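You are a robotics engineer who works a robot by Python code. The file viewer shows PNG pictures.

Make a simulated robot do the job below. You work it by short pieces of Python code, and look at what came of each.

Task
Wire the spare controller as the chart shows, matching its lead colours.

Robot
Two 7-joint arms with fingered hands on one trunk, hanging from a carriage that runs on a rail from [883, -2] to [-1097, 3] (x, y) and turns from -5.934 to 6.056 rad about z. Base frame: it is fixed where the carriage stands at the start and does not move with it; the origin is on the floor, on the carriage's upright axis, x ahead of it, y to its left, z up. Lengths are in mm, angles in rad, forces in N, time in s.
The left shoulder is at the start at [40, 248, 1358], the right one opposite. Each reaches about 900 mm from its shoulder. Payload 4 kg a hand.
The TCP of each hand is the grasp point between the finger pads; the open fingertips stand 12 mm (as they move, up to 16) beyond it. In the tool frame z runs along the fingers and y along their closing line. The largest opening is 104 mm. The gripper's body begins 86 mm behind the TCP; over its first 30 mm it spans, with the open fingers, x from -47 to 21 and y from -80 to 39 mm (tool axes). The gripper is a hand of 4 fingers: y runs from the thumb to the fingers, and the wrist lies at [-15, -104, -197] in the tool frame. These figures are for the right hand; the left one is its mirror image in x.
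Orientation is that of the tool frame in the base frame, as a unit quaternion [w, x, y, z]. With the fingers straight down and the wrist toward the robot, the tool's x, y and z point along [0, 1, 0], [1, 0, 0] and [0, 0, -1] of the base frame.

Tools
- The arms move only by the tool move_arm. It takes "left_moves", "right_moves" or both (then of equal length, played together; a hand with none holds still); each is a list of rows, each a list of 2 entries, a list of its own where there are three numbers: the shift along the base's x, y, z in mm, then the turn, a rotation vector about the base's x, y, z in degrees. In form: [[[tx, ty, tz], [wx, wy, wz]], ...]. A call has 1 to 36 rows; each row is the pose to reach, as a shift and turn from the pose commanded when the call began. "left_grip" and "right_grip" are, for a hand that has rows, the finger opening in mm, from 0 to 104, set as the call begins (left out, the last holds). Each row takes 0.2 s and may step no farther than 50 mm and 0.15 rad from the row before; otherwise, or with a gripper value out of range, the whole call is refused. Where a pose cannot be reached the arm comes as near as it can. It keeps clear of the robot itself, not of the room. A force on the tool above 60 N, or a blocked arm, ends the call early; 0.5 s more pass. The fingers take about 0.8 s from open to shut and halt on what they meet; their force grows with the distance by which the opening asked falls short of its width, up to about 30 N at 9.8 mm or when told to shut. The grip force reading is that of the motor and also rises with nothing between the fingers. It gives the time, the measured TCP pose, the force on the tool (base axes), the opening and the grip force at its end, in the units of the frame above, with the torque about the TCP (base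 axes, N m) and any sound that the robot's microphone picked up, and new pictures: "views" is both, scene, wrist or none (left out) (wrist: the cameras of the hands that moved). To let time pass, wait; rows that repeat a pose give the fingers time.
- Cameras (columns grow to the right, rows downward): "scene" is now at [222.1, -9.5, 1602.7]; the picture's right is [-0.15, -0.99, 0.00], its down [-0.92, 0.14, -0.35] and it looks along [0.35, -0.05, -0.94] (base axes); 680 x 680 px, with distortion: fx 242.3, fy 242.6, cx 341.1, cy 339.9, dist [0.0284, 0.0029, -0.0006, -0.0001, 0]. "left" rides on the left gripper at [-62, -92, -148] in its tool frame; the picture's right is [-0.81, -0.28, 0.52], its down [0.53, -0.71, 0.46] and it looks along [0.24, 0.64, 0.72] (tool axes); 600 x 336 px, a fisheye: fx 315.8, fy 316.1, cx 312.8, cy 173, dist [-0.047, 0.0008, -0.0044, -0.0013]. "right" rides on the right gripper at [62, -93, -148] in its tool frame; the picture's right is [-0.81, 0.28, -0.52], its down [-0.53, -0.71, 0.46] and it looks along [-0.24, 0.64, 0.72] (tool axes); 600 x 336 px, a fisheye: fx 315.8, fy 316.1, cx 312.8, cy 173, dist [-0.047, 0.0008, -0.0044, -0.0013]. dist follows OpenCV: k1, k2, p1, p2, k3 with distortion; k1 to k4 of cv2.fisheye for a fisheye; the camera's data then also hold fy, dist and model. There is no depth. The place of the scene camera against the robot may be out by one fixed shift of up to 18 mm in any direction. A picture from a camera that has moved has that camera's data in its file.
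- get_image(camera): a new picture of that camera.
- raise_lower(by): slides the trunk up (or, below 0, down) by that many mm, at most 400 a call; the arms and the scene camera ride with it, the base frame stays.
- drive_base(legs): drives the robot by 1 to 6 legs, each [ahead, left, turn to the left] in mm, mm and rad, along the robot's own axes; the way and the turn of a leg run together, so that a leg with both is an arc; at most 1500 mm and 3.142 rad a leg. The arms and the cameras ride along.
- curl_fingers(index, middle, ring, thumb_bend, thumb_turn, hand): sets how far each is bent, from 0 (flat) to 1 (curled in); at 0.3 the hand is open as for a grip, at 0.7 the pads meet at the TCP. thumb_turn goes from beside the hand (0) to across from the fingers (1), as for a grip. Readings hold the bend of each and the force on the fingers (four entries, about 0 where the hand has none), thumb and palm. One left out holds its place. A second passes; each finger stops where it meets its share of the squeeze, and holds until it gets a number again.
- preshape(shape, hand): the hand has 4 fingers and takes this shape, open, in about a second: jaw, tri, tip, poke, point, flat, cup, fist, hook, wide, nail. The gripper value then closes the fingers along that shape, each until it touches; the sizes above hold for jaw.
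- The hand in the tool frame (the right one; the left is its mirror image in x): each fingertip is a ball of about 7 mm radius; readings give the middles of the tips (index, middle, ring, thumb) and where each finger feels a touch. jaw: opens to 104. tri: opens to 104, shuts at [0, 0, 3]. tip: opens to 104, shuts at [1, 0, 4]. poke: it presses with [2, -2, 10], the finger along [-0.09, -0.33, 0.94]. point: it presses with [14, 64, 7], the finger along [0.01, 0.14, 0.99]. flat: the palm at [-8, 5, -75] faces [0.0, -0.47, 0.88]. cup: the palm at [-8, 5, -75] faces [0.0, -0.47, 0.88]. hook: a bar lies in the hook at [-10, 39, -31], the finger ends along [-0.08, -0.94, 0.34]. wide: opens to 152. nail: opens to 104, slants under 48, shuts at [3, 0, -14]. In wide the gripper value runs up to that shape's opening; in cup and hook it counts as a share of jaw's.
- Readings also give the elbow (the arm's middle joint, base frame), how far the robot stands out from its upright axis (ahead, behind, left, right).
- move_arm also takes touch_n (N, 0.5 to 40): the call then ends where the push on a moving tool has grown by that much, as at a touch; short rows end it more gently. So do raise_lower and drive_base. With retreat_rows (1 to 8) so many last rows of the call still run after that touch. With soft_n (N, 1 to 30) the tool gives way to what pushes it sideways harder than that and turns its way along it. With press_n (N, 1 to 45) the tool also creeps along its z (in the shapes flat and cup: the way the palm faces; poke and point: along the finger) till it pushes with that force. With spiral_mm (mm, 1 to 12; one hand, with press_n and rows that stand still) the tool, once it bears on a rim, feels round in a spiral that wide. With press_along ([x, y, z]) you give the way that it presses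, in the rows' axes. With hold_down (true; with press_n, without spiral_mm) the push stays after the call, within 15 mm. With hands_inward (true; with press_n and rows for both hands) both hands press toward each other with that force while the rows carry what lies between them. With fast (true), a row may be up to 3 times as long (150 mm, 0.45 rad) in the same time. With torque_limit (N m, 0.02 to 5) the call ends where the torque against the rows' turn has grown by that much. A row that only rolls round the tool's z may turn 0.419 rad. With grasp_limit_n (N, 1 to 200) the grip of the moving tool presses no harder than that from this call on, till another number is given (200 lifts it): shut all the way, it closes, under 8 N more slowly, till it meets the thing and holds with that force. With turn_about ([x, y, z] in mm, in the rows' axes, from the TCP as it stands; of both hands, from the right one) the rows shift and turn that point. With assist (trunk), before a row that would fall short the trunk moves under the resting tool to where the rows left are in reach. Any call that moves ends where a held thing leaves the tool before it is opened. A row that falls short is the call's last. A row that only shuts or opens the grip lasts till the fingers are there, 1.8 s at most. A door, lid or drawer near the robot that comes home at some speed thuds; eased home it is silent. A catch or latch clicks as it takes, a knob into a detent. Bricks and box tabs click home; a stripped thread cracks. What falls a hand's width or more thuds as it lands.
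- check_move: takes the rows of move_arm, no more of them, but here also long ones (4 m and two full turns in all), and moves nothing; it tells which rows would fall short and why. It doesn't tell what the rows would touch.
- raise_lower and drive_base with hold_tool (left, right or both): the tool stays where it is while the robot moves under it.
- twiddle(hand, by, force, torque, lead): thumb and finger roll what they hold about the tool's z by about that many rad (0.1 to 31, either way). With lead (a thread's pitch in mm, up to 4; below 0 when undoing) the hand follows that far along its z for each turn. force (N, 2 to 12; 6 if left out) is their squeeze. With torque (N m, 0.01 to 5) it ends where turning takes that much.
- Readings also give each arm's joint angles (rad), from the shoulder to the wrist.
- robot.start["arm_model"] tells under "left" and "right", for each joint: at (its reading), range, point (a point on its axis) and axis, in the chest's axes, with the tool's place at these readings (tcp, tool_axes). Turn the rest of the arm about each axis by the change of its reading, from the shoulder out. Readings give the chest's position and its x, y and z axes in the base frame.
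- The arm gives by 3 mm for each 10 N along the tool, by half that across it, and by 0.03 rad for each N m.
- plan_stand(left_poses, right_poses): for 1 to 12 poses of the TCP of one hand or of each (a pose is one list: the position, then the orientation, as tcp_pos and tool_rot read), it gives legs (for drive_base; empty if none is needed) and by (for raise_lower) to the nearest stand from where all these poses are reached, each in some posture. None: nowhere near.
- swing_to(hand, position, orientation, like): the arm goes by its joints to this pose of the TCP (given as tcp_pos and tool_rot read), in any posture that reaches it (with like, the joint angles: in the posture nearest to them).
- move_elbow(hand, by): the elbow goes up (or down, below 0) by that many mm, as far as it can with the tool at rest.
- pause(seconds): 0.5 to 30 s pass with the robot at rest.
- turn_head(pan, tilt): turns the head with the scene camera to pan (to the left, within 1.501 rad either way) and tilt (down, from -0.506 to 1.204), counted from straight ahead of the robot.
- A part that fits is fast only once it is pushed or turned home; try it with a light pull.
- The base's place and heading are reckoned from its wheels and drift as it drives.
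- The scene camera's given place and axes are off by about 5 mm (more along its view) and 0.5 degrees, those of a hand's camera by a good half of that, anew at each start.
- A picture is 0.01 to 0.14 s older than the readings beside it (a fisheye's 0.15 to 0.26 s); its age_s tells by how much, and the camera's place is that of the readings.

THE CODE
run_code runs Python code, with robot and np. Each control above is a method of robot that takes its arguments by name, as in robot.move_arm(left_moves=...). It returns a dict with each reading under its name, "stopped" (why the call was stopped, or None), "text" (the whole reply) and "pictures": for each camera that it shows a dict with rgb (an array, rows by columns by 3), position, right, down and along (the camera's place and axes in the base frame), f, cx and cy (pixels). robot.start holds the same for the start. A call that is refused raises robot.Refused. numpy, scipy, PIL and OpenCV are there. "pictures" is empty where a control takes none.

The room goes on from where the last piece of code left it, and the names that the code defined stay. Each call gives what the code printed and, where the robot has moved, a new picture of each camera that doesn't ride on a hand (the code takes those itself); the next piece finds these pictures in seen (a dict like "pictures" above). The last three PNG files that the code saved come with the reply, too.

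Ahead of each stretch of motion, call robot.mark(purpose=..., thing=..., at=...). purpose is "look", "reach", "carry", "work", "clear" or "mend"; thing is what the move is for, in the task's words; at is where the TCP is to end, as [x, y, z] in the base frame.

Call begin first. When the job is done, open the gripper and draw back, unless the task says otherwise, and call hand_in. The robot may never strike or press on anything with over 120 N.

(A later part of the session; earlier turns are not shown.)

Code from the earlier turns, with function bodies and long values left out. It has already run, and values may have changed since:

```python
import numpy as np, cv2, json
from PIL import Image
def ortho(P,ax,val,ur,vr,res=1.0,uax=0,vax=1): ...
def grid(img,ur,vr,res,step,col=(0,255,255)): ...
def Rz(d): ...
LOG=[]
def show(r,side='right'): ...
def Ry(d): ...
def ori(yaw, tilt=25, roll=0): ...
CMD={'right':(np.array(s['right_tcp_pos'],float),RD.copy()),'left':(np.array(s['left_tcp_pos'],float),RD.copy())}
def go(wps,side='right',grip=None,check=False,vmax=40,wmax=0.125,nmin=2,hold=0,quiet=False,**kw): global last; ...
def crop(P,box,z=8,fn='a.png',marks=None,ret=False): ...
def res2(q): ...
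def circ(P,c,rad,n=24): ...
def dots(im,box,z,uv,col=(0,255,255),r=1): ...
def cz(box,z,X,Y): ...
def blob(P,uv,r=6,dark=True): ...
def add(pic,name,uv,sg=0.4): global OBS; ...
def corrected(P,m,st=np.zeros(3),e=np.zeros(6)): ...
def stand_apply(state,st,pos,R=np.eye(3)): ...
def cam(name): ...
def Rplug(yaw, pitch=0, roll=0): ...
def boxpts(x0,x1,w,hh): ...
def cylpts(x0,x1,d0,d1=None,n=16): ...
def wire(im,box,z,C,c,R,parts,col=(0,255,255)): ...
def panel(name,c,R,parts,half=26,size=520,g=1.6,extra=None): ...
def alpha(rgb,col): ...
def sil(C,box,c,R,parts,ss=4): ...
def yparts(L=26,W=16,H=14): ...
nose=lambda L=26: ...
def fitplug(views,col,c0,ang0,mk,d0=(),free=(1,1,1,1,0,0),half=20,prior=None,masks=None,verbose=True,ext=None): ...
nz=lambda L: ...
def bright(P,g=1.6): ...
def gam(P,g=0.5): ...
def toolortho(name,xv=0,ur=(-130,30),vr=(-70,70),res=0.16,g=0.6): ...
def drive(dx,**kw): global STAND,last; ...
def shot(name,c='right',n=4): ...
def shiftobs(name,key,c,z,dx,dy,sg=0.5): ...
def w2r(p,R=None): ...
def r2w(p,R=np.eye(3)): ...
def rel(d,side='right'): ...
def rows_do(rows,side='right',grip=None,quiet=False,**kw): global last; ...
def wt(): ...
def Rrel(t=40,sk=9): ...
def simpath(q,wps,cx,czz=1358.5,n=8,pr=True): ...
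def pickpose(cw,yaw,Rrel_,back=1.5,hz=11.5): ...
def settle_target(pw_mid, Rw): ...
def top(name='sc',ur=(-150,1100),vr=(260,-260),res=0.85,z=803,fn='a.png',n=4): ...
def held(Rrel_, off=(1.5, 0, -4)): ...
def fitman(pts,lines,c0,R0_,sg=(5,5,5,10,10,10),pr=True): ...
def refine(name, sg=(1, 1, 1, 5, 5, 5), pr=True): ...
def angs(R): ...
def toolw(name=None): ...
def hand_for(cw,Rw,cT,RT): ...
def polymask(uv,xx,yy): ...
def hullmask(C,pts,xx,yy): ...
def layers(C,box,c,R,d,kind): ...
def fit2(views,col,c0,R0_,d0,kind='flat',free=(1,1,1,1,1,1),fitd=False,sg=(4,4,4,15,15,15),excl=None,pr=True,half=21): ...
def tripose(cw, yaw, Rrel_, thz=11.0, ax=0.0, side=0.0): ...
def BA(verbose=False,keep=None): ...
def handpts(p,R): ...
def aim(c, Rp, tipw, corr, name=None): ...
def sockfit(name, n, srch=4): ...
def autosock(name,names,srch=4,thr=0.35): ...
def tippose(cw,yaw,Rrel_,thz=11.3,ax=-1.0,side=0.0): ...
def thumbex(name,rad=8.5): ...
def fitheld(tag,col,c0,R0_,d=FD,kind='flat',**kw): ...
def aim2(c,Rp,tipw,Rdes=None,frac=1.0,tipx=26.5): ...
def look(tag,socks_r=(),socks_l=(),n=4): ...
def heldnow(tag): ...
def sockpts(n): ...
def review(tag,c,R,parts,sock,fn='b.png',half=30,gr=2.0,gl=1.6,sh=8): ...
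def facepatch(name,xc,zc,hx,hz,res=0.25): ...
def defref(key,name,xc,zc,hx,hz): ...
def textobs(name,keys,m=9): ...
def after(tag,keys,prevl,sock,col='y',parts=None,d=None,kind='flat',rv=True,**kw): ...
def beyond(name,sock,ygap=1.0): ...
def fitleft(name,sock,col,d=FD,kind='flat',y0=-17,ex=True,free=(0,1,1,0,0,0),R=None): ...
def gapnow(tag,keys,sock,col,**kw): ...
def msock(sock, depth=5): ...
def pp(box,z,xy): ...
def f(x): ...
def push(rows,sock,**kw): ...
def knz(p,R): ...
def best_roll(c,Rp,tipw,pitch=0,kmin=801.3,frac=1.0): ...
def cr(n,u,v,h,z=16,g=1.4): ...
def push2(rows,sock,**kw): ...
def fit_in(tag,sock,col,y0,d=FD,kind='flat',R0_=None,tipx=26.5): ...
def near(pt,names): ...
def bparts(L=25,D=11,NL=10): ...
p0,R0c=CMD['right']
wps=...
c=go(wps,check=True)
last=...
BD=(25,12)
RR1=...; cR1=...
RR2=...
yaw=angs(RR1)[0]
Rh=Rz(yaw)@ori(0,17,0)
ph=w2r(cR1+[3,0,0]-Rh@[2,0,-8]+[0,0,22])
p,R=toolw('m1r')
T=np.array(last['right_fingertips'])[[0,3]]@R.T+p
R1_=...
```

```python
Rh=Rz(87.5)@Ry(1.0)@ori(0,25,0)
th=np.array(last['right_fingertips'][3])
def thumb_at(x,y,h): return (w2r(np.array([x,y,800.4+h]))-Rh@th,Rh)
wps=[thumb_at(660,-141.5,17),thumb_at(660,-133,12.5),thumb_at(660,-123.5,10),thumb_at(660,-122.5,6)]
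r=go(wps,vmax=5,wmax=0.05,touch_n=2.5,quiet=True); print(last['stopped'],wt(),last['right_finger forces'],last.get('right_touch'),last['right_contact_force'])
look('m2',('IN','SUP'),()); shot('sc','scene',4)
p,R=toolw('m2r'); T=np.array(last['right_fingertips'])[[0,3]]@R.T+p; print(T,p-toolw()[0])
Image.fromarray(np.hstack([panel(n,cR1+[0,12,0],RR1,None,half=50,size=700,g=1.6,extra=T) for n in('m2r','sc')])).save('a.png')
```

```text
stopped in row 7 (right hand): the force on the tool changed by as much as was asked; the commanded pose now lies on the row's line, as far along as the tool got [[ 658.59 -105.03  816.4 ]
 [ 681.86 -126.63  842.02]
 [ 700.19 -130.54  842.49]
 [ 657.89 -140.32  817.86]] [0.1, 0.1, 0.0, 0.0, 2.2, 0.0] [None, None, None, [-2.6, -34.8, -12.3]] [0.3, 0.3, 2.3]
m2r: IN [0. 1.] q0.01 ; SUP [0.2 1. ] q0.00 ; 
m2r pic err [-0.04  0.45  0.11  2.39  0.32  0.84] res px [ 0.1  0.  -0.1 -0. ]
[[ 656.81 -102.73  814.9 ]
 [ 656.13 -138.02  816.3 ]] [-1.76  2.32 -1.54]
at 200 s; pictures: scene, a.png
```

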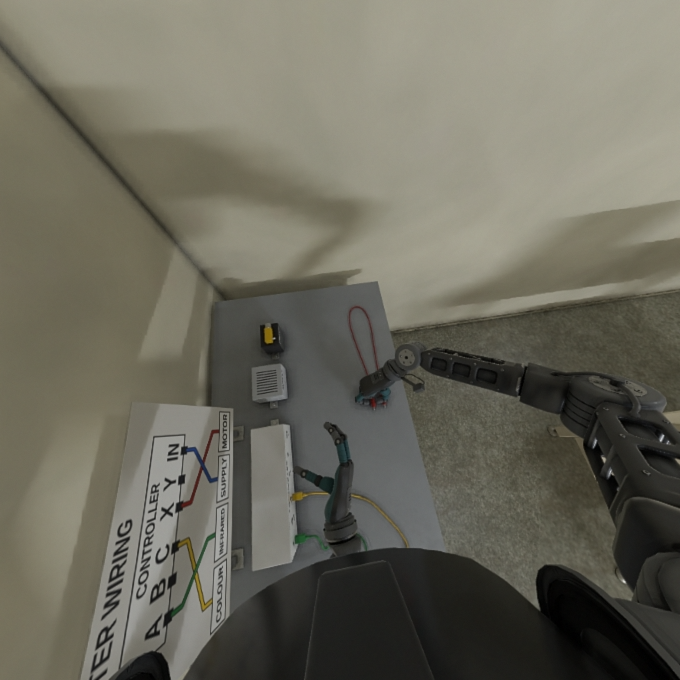

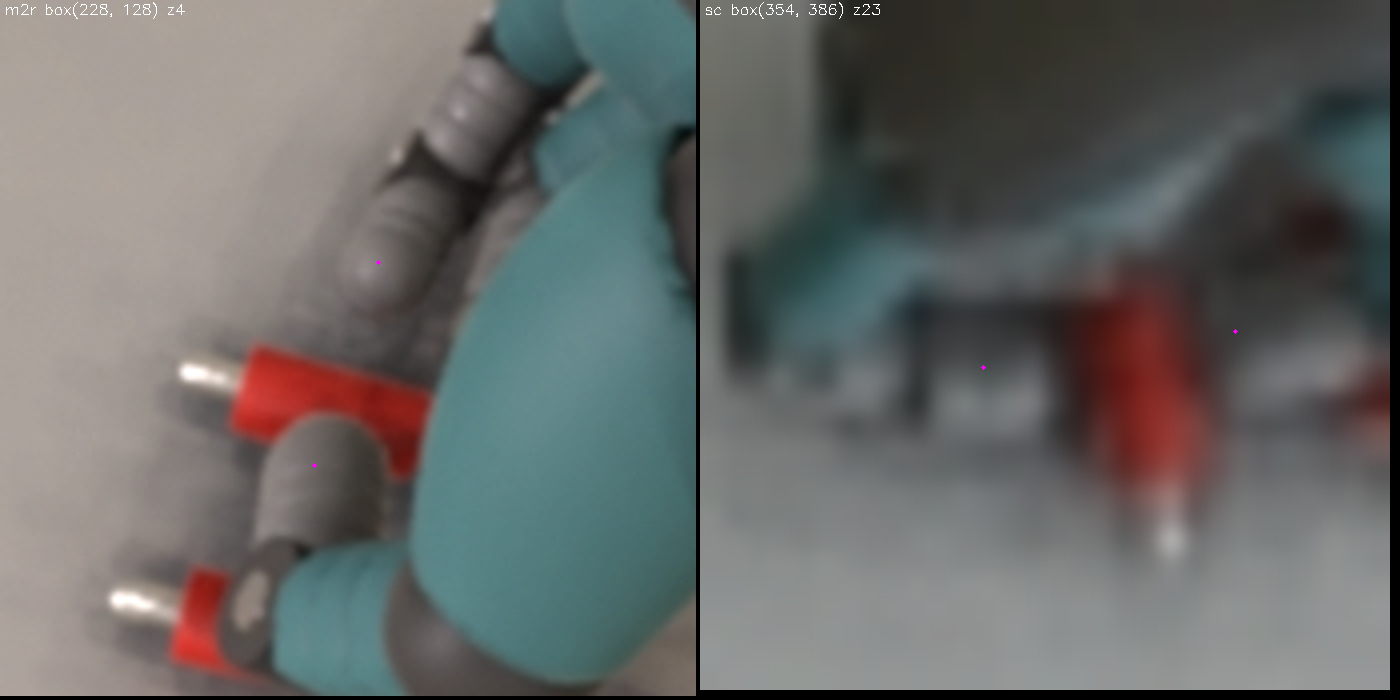

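```python
robot.mark(purpose='mend',thing='red lead, change to tip pinch for first plug',at=[658,-127,835])
Rh=Rz(87.5)@Ry(0)@ori(0,22,0)
r=go([(w2r(np.array([661,-126,838])),Rh)],vmax=18,quiet=True)
last=robot.preshape(shape='tip',hand='right'); LOG.append(last); print(last['right_fingertips'],last['right_finger forces'],last['right_contact_force'])
look('m3',('IN','SUP'),()); shot('sc','scene',4)
c1,R1_,_=fit2(['m3r'],'r',cR1,RR1,BD,'barrel',free=(1,1,0,0,0,1),half=17); print(angs(R1_))
c2,R2_,_=fit2(['sc'],'r',cR1,RR1,BD,'barrel',free=(1,1,0,0,0,1),half=15); print(angs(R2_))
p,R=toolw('m3r'); print(p-toolw()[0])
Image.fromarray(np.hstack([panel(n,c1,R1_,bparts(*BD),half=45,size=700,g=1.6) for n in('m3r','sc')])).save('a.png')
```

```text
[[0.2, 56.2, 2.4], [-8.2, -3.8, -47.0], [-24.8, -7.0, -55.1], [0.4, -56.7, 1.7]] [0.0, 0.1, 0.0, 0.0, 0.0, 0.0] [0.3, 0.8, 0.3]
m3r: IN [-0.5  0.8] q0.00 ; SUP [-0.3  0.8] q0.00 ; 
m3r pic err [ 0.08  0.39  0.08  2.34  0.28 -0.53] res px [ 0.1 -0.  -0.1 -0. ]
c [ 656.   -124.99  808.5 ] moved [-0.33  1.54  0.    0.    0.    0.27] dims (25, 12) cost 2.2
[89.2  0.  90. ]
c [ 653.73 -124.75  808.5 ] moved [-2.59  1.77  0.    0.    0.    3.6 ] dims (25, 12) cost 0.1
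[92.5  0.  90. ]
[-1.83  1.6  -0.74]
at 205 s; pictures: scene, a.png
```

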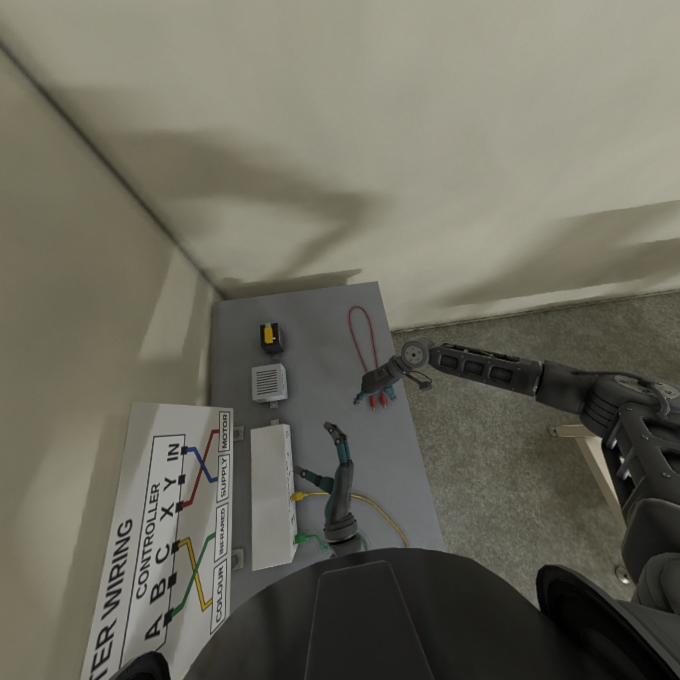

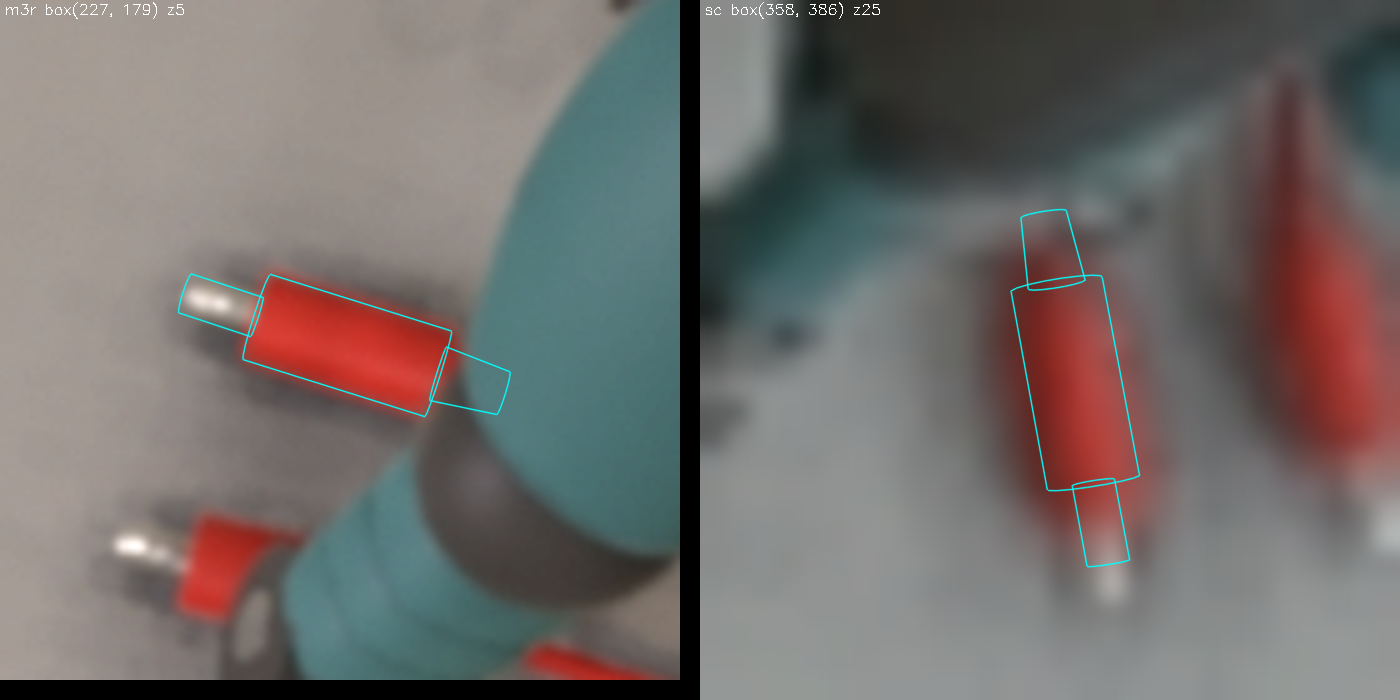

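```python
robot.mark(purpose='reach',thing='red lead, first plug',at=[661,-125,812])
RRc=Ry(-2)@ori(0,22,0)
pg,Rg=tippose(np.array([657.8,-125.0,0]),89.5,RRc,thz=6.5,ax=-3.0); print(pg)
r=go([(pg+[0,0,22],Rg)],grip=18,vmax=3,quiet=True,hold=1); print(wt(),last['right_grip_width'])
r=go([(pg,Rg)],vmax=5,touch_n=2.5,quiet=True); print(last['stopped'],wt(),last['right_finger forces'],last.get('right_touch'),last['right_contact_force'])
look('m4',('IN','SUP'),()); shot('sc','scene',4)
p,R=toolw('m4r'); T=np.array(last['right_fingertips'])[[0,3]]@R.T+p; print(T,p-toolw()[0])
Image.fromarray(np.hstack([panel(n,c1,R1_,None,half=40,size=700,g=1.6,extra=T) for n in('m4r','sc')])).save('a.png')
```

```text
[ 662.15 -125.68  809.3 ]
[[ 662.73 -106.55  826.3 ]
 [ 688.79 -130.76  869.79]
 [ 707.18 -134.21  870.93]
 [ 662.1  -148.47  826.42]] 26.4
stopped in row 5 (right hand): the force on the tool changed by as much as was asked; the commanded pose now lies on the row's line, as far along as the tool got [[ 661.22 -109.74  810.13]
 [ 687.9  -131.36  853.57]
 [ 706.81 -134.15  855.71]
 [ 662.   -142.64  809.25]] [0.0, 0.0, 0.0, 0.1, 1.0, 0.0] [None, None, None, [-5.2, -17.7, 11.0]] [0.0, -0.5, 0.7]
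m4r: IN [-0.5  0.8] q0.00 ; SUP [-0.2  0.9] q0.00 ; 
m4r pic err [ 0.06  0.5   0.07  2.34 -0.41 -0.  ] res px [ 0.1  0.  -0.1 -0. ]
[[ 658.55 -107.49  809.17]
 [ 659.29 -140.39  808.31]] [-2.7   2.25 -0.95]
at 208 s; pictures: scene, a.png
```

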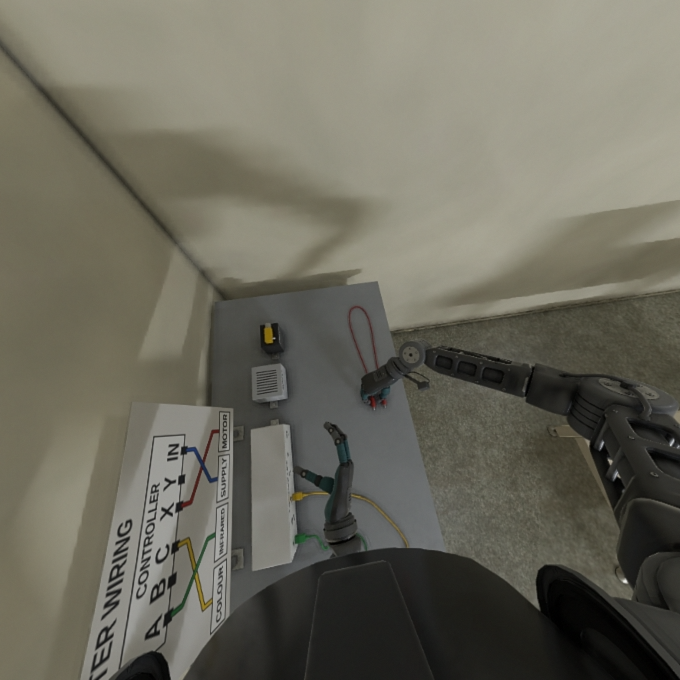

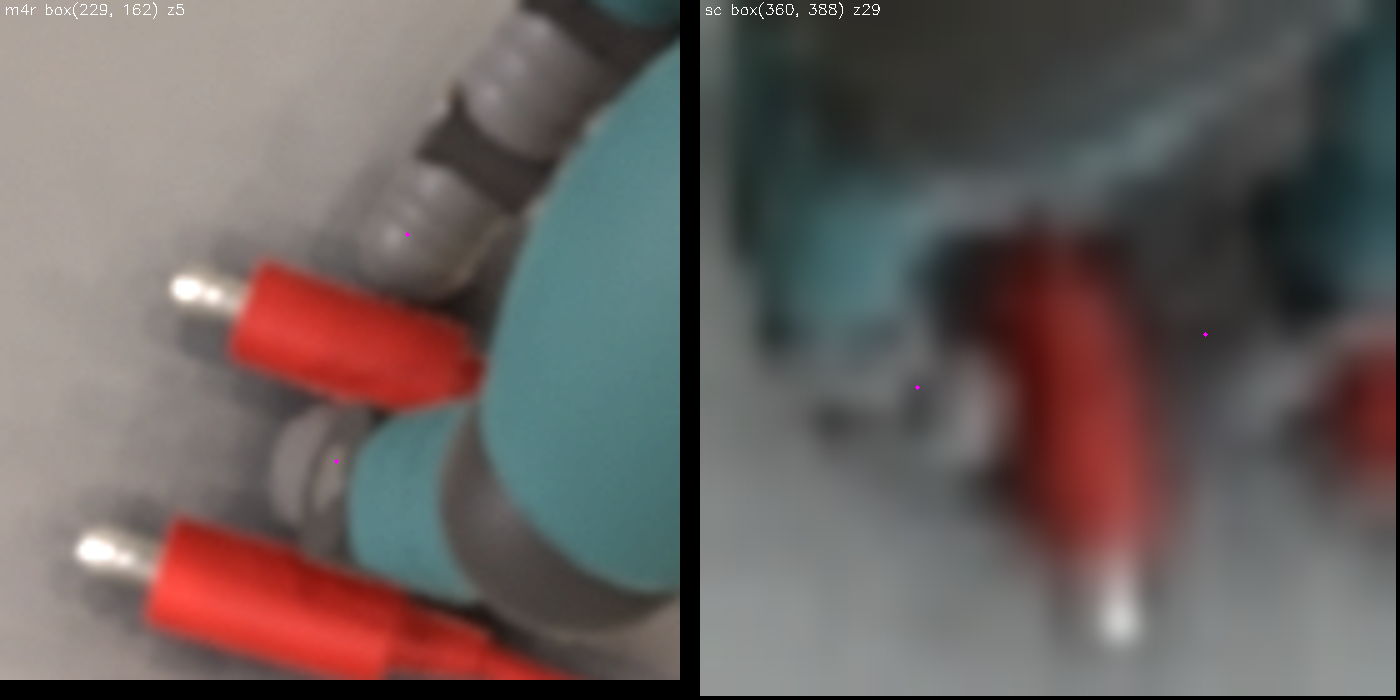

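```python
r=rows_do([[(0,0.5,-0.8),(0,0,0)]]*3,grip=4.2,quiet=True)
print(last['right_grip_width'],last['right_finger forces'],last['right_fingertips'],last['right_touch'],last['right_contact_force'],wt()[[0,3]])
look('m5')
robot.mark(purpose='carry',thing='red lead, first plug to MOTOR',at=[900,120,838])
p0,R0c=CMD['right']
r=go([(p0+[0,3,14],R0c)],vmax=7,quiet=True,hold=2)
print(last['right_grip_width'],last['right_finger forces'],last['right_fingertips'],last.get('right_touch'),last['right_contact_force'])
look('m6')
Image.fromarray(np.hstack([crop(bright(cam(n),1.5),(250,180,350,280),7,ret=True) for n in('m5r','m6r')])).save('a.png')
```

```text
10.9 [7.8, 0.1, 0.1, 0.0, 6.2, 0.0] [[0.4, 10.3, 3.2], [-7.6, -2.0, -55.6], [-24.7, -6.0, -63.1], [-0.1, -9.9, 2.6]] [[0.8, 5.4, 5.1], None, None, [-1.2, -5.0, 4.1]] [0.7, 1.4, 4.6] [[ 663.46 -113.47  811.12]
 [ 663.92 -133.67  810.84]]
4.8 [0.1, 0.0, 0.0, 0.1, 0.0, 0.0] [[3.6, 5.6, 2.6], [-9.0, -4.1, -51.0], [-24.0, -6.3, -59.0], [-0.5, -3.6, 1.2]] None [0.8, -0.3, 0.7]
at 211 s; pictures: scene, a.png
```

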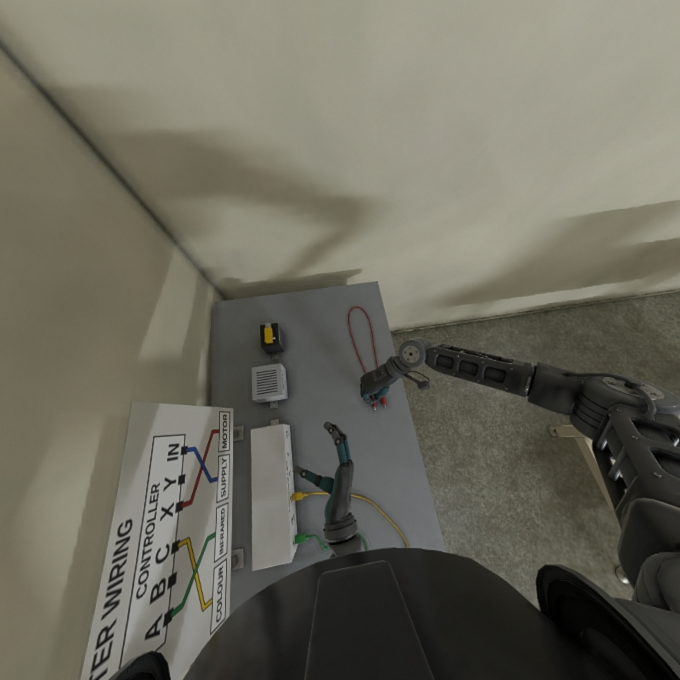

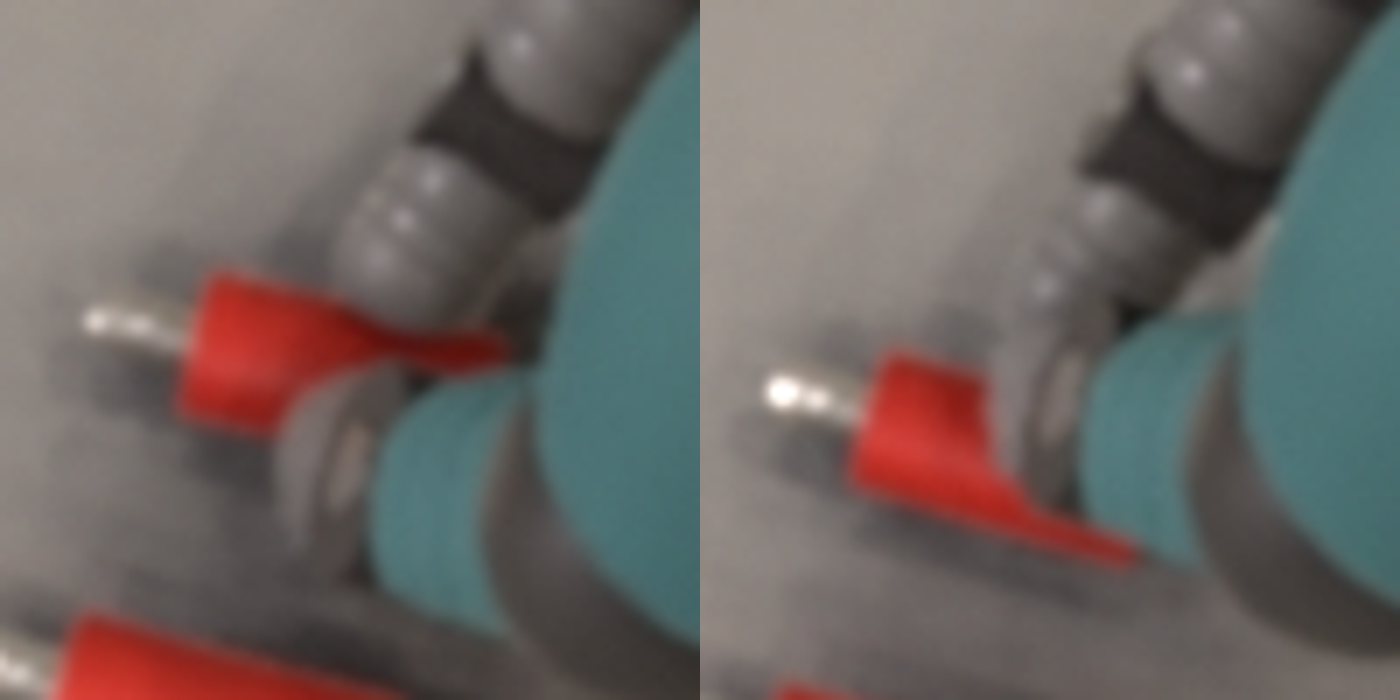

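```python
robot.mark(purpose='mend',thing='red lead, make room and take first plug with the nail pinch',at=[655,-124,796])
pg,Rg=tippose(np.array([657.8,-124.0,0]),89.5,RRc,thz=11.6,ax=-3.0); print(pg,CMD['right'][0])
r=go([(pg+[0,0,11],Rg),(pg,Rg)],grip=18,vmax=4,quiet=True); print(wt()[[0,3]],last['right_finger forces'],last['right_contact_force'])
last=robot.preshape(shape='nail',hand='right'); LOG.append(last); print(last['stopped'],wt()[[0,3]],last['right_finger forces'],last['right_contact_force'],last.get('heard'))
look('m7',('IN','SUP'),()); top('sc',ur=(500,1130),vr=(0,-260),res=0.5,fn='b.png')
c1,R1_,_=fit2(['m7r'],'r',c1,R1_,BD,'barrel',free=(1,1,0,0,0,1),half=17); print(angs(R1_))
p,R=toolw('m7r'); print(p-toolw()[0])
Image.fromarray(panel('m7r',c1,R1_,bparts(*BD),half=60,size=700,g=1.6)).save('a.png')
```

```text
[ 662.15 -124.68  814.4 ] [ 662.6 -122.5  823.9]
[[ 660.92 -109.46  811.24]
 [ 660.46 -142.57  811.29]] [0.0, 0.0, 0.0, 0.0, 0.1, 0.1] [-1.1, 0.4, 0.6]
None [[ 661.51  -67.83  813.95]
 [ 660.7  -182.17  810.39]] [0.0, 0.0, 0.1, 0.0, 0.1, 0.2] [-0.2, 0.8, 0.1] None
m7r: IN [0.9 0.5] q0.00 ; SUP [1.3 0.7] q0.00 ; 
m7r pic err [-0.24  0.68 -0.18  0.53  1.59  2.83] res px [ 0.1  0.  -0.1 -0. ]
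c [ 656.77 -126.14  808.5 ] moved [ 0.77 -1.15  0.    0.    0.    3.56] dims (25, 12) cost 4.7
[92.8  0.  90. ]
[-1.11  1.52 -0.34]
at 218 s; pictures: scene, b.png, a.png
```

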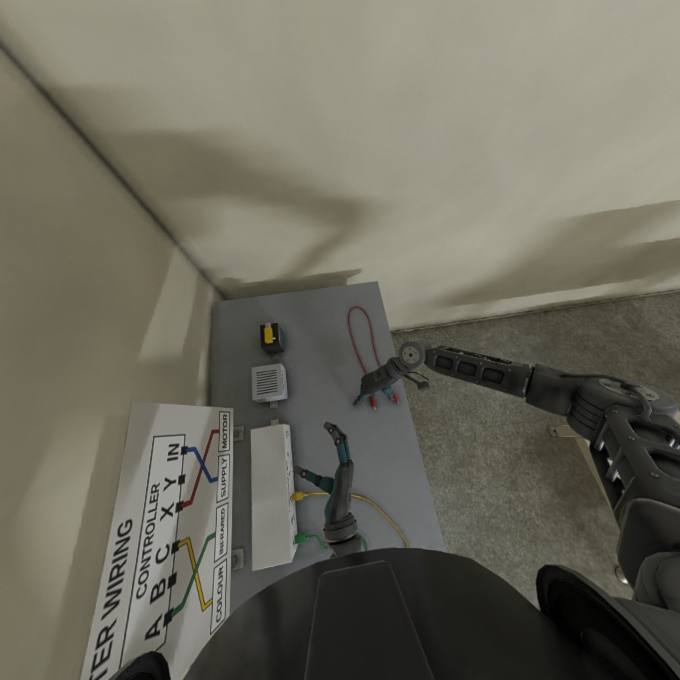

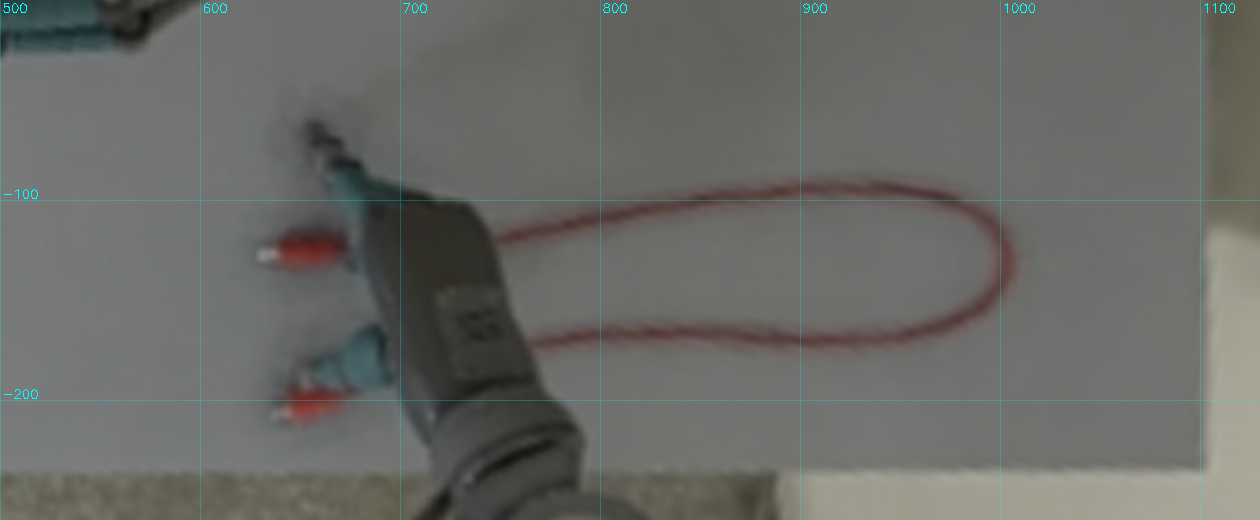

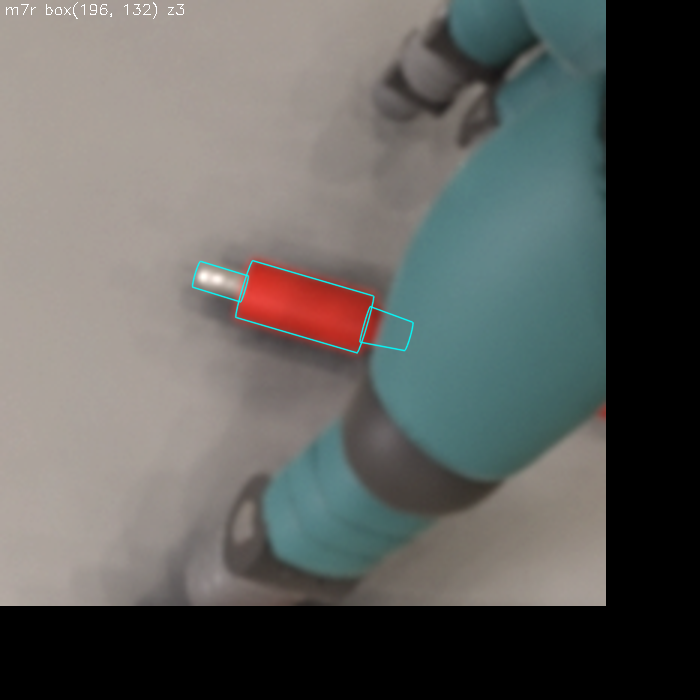

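```python
NM=np.array([2.9,0.5,-14.6])
def nailpose(c,yaw,h,tilt=18,roll=1.0,ax=-3.0):
    R=Rz(yaw)@Ry(roll)@ori(0,tilt,0); f=Rz(yaw)@[0,1,0]
    return w2r(np.array([c[0],c[1],800.4+h])+f*ax-R@NM,R)
cpk=np.array([657.8,-126.2])
r=go([nailpose(cpk,92,22)],grip=22,vmax=3,nmin=4,quiet=True); print(wt()[[0,3]],last['right_grip_width'],last['right_finger forces'])
r=go([nailpose(cpk,92,3)],vmax=5,touch_n=3,quiet=True); print(last['stopped'],wt(),last['right_finger forces'],last['right_fingertips'],last.get('right_touch'),last['right_contact_force'])
look('m8',('IN','SUP'),()); shot('sc','scene',4)
p,R=toolw('m8r'); T=np.array(last['right_fingertips'])[[0,3]]@R.T+p; print(T,p-toolw()[0])
Image.fromarray(np.hstack([panel(n,c1,R1_,None,half=40,size=700,g=1.6,extra=T) for n in('m8r','sc')])).save('a.png')
```

```text
[[ 660.37 -104.58  820.92]
 [ 663.09 -148.9   822.43]] 34.8 [0.0, 0.1, 0.1, 0.0, 0.0, 0.1]
stopped in row 5 (right hand): the force on the tool changed by as much as was asked; the commanded pose now lies on the row's line, as far along as the tool got [[ 660.58 -108.63  806.25]
 [ 682.87 -129.4   834.37]
 [ 701.06 -132.08  837.39]
 [ 662.24 -146.07  808.26]] [1.5, 0.0, 0.1, 0.0, 0.1, 0.0] [[2.9, 18.0, -13.6], [-9.1, -3.9, -46.7], [-25.4, -7.2, -55.1], [2.9, -19.5, -15.1]] [[-2.5, 20.5, -7.7], None, None, None] [0.0, -0.3, 1.5]
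m8r: IN out; SUP [0.1 1.6] q0.00 ; 
m8r pic err [-0.18  0.15  0.3   3.22 -0.3   2.1 ] res px [ 0. -0.]
[[ 658.7  -105.54  804.96]
 [ 660.33 -142.99  806.88]] [-1.89  3.11 -1.34]
at 223 s; pictures: scene, a.png
```

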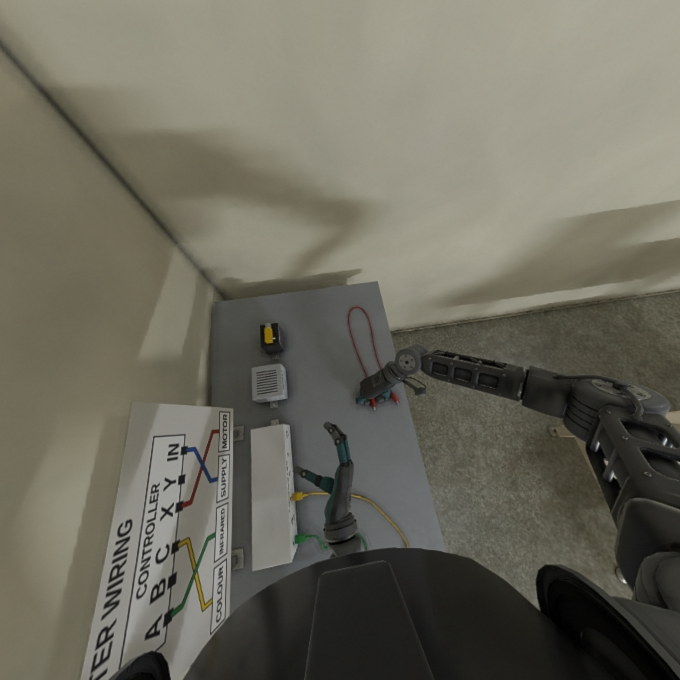

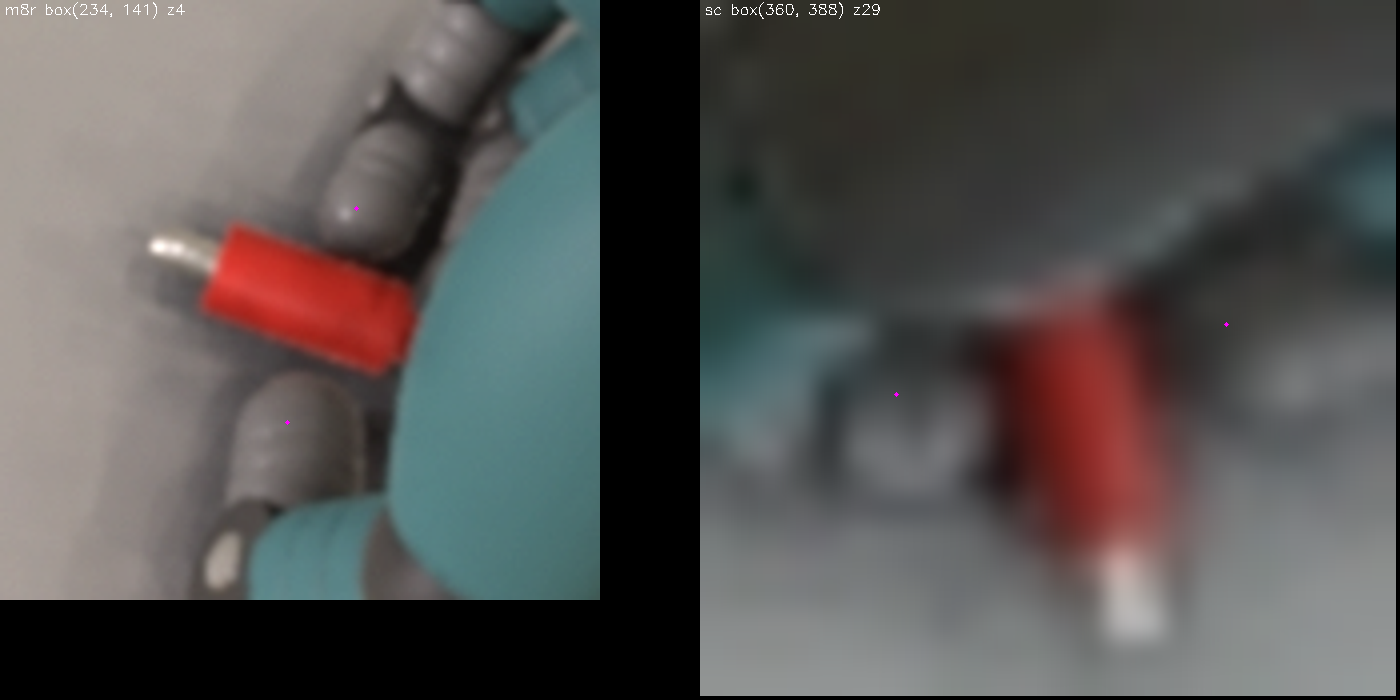

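```python
rot=Rz(92)@np.array([0,-2.0,0]); print(rot)
r=rows_do([[(0,0.5,-0.6),rot]]*4,grip=4.5,press_n=3,quiet=True)
print(last['stopped'],last['right_grip_width'],last['right_finger forces'],last['right_fingertips'],last.get('right_touch'),last['right_contact_force'],wt()[[0,3]])
look('m9')
Image.fromarray(np.hstack([crop(bright(cam(n),1.5),(250,170,350,270),7,ret=True) for n in('m8r','m9r')])).save('a.png')
```

```text
[2.   0.07 0.  ]
None 8.2 [12.8, 0.1, 0.0, 0.0, 14.0, 0.0] [[7.6, 9.8, -14.8], [-9.3, -3.9, -52.0], [-24.0, -7.2, -60.8], [3.3, -12.5, -16.0]] [[6.7, 5.3, -14.5], None, None, [4.5, -8.3, -13.3]] [0.2, 0.2, 1.3] [[ 656.29 -116.01  808.95]
 [ 661.44 -138.15  808.46]]
at 224 s; pictures: scene, a.png
```

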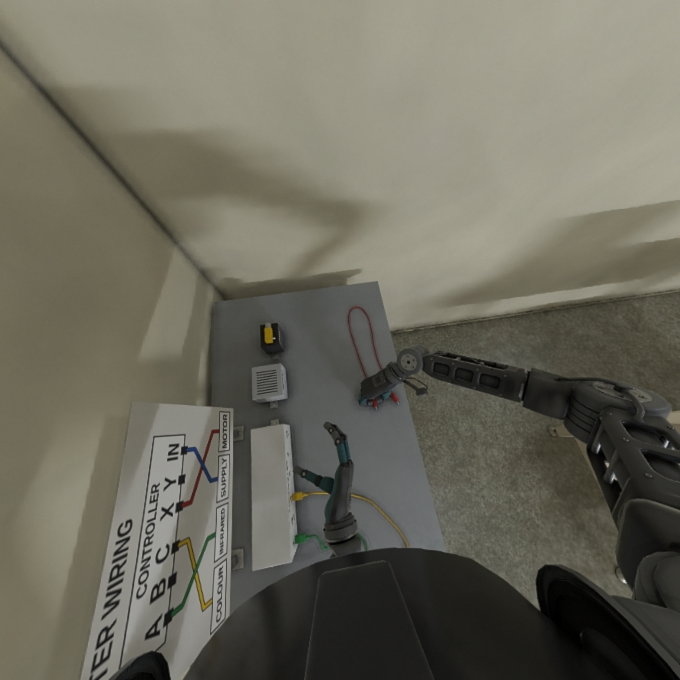

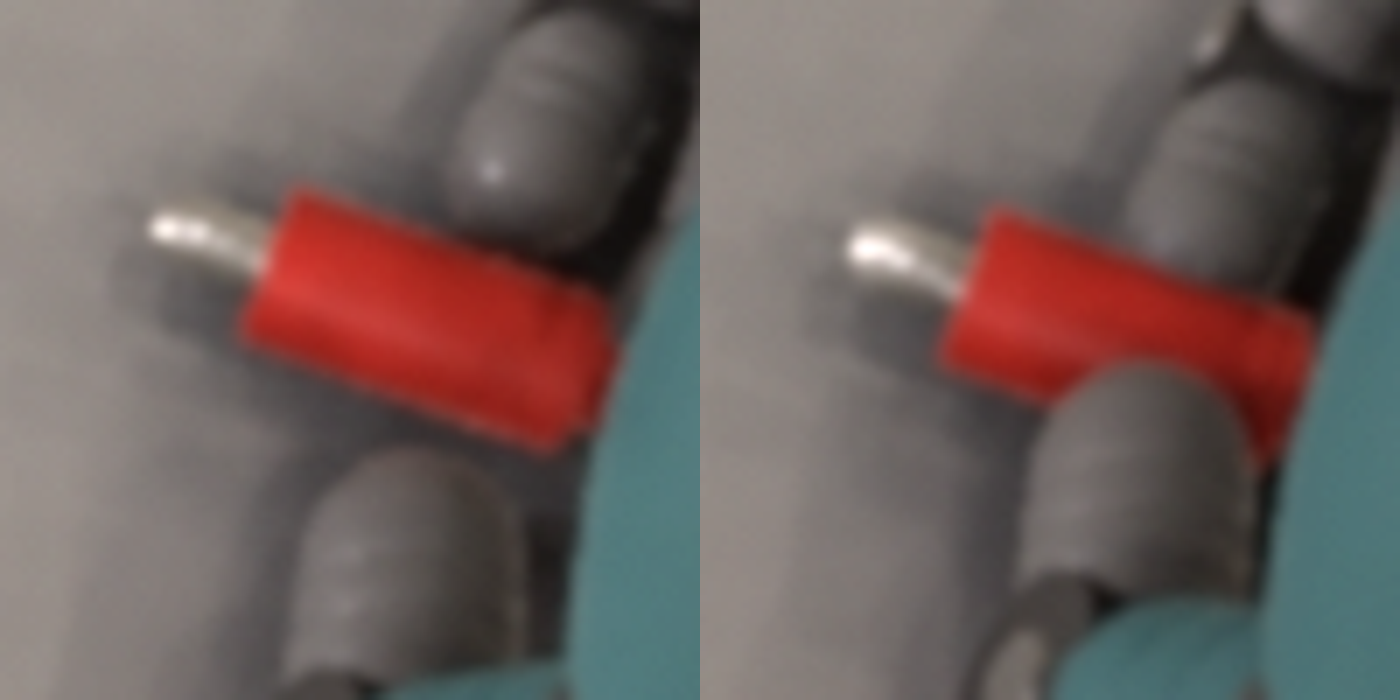

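```python
robot.mark(purpose='carry',thing='red lead, first plug to MOTOR',at=[900,120,838])
r=rows_do([[(0,1,6),(0,0,0)],[(0,3,14),(0,0,0)],[(0,6,20),(0,0,0)],[(0,6,20),(0,0,0)]],quiet=True)
print(last['stopped'],last['right_grip_width'],last['right_finger forces'],last['right_fingertips'],last.get('right_touch'),last['right_contact_force'])
look('m10')
Image.fromarray(np.hstack([crop(bright(cam(n),1.5),(250,170,350,270),7,ret=True) for n in('m9r','m10r')])).save('a.png')
```

```text
None 7.0 [3.6, 0.0, 0.0, 0.1, 3.5, 0.0] [[2.9, 10.0, -12.3], [-9.2, -2.3, -55.4], [-24.6, -5.3, -62.1], [3.3, -12.6, -14.6]] [[2.8, 4.3, -12.9], None, None, [3.5, -7.1, -13.7]] [0.3, -1.0, -0.4]
at 225 s; pictures: scene, a.png
```

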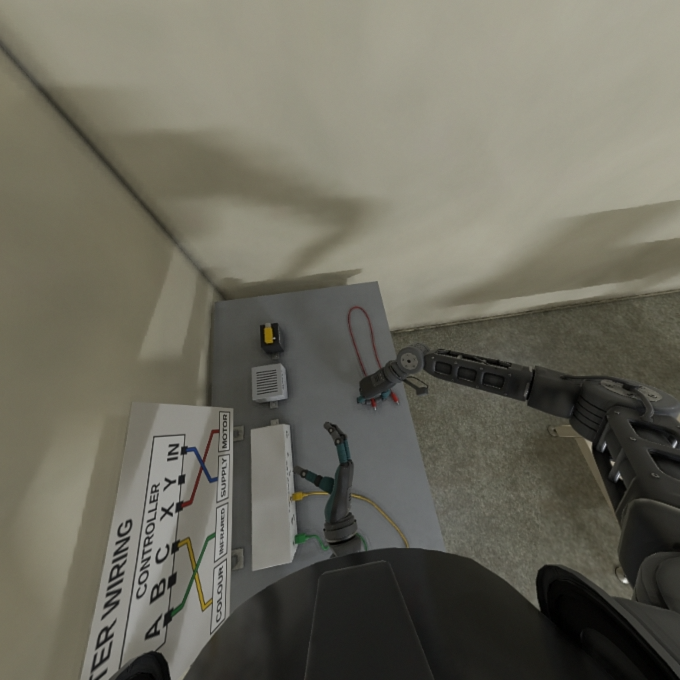

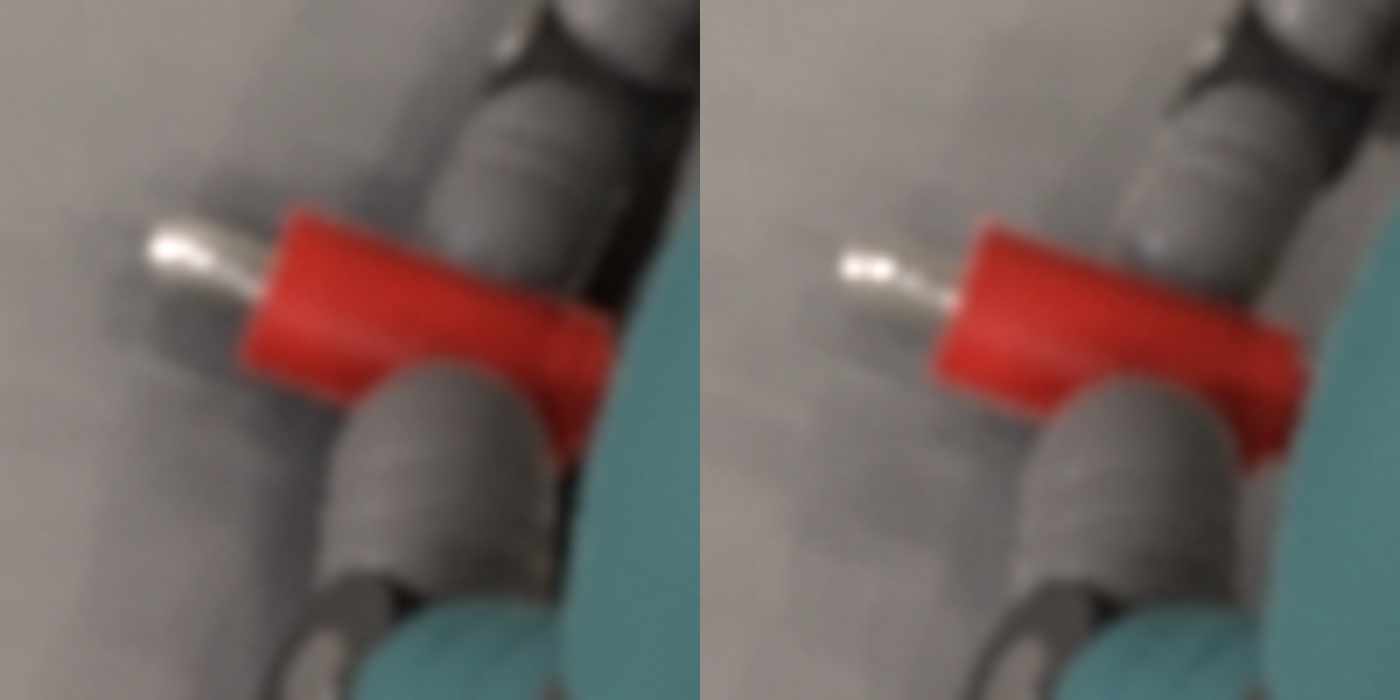

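```python
r=rows_do([[(0,3,2),(0,0,0)],[(0,8,4),(0,0,0)],[(0,14,6),(0,0,0)],[(0,18,7),(0,0,0)],[(0,20,8),(0,0,0)]],grip=1.4,quiet=True)
print(last['stopped'],last['right_grip_width'],last['right_gripper_force'],last['right_finger forces'],last['right_fingertips'],last.get('right_touch'),last['right_contact_force'])
look('m11',('IN','SUP'),())
Image.fromarray(np.hstack([crop(bright(cam(n),1.5),(250,170,350,270),7,ret=True) for n in('m10r','m11r')])).save('a.png')
Image.fromarray(np.hstack([cam('m11r')['rgb'],cam('m11l')['rgb']]).astype(np.uint8)).save('b.png')
```

```text
None 6.0 13.8 [11.4, 0.0, 0.1, 0.0, 11.4, 0.1] [[4.4, 9.2, -13.7], [-8.7, -3.0, -58.4], [-24.8, -3.7, -65.9], [3.3, -12.6, -14.6]] [[2.9, 5.1, -13.4], None, None, [2.8, -7.7, -14.2]] [-0.3, -0.1, -1.0]
m11r: IN [1.4 0.6] q0.00 ; SUP [1.4 1. ] q0.00 ; 
m11r pic err [-0.35  0.26 -0.08  0.18  0.59  4.1 ] res px [ 0.  0. -0. -0.]
at 226 s; pictures: scene, a.png, b.png
```

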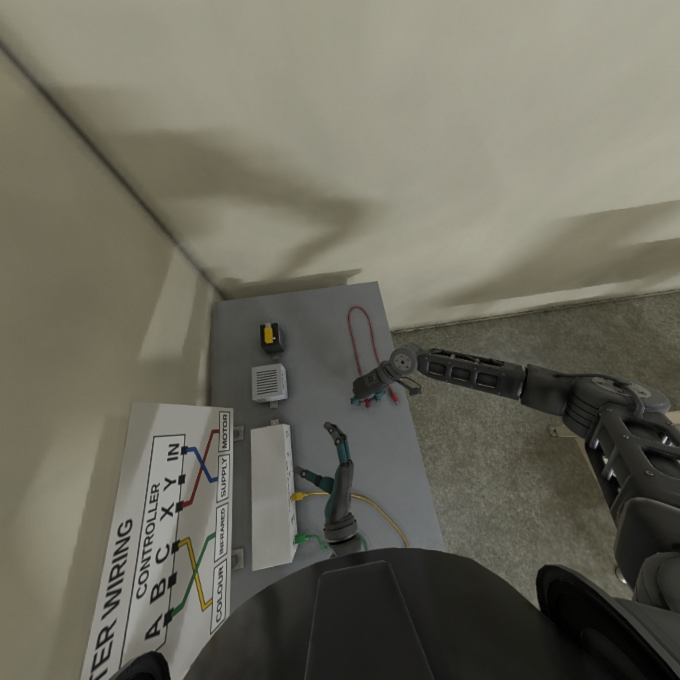

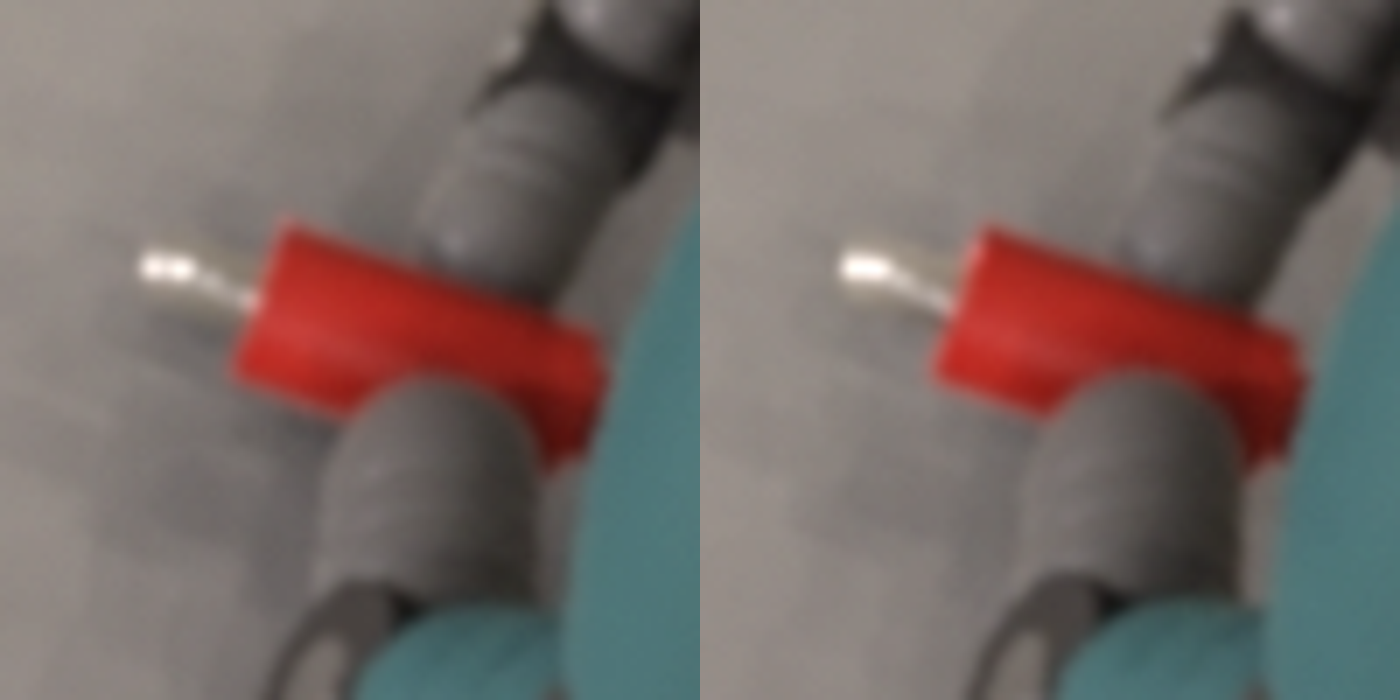

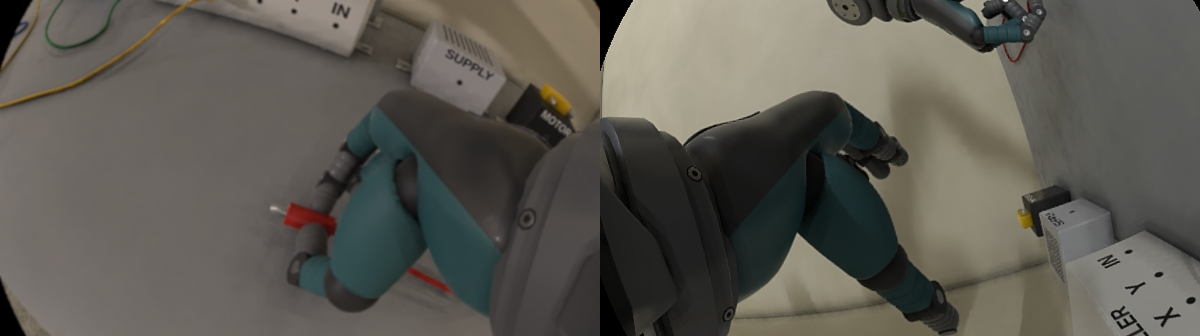

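```python
ims=[]
for n in('m1r','m3r','m11r','m0l'):
    im=ortho(gam(cam(n),0.5),1,143.8,(850,960),(910,800),0.3,0,2); im=grid(im,(850,960),(910,800),0.3,20); cv2.putText(im,n,(4,360),0,0.5,(255,255,0),1); ims.append(im)
Image.fromarray(np.hstack(ims)).save('a.png')
p,R=toolw('m11r'); c0=p+R@np.array([6.5,-4,-13.5]); R0_=R@(Ry(1)@ori(0,18,0)).T@Rplug(0)
THN=[(296,232),(303,224),(314,222),(324,228),(328,240),(328,254),(338,250),(338,215),(344,195),(360,170),(360,290),(285,290),(286,268),(295,252)]
c,Rp,d=fit2(['m11r'],'r',c0,R0_,BD,'barrel',half=18,excl={'m11r':[THN]},sg=(2,2,2,8,8,8)); cT=R.T@(c-p); RT=R.T@Rp; print(cT,RT)
Image.fromarray(panel('m11r',c,Rp,bparts(*BD),half=30,size=700,g=1.6)).save('b.png')
```

```text
c [ 655.72 -105.32  836.89] moved [ 0.72 -1.98  2.92 27.22  1.86  2.03] dims (25, 12) cost 8.3
[  6.78  -5.96 -16.5 ] [[ 0.95 -0.17  0.25]
 [-0.04 -0.88 -0.47]
 [ 0.3   0.44 -0.85]]
at 226 s; pictures: a.png, b.png
```

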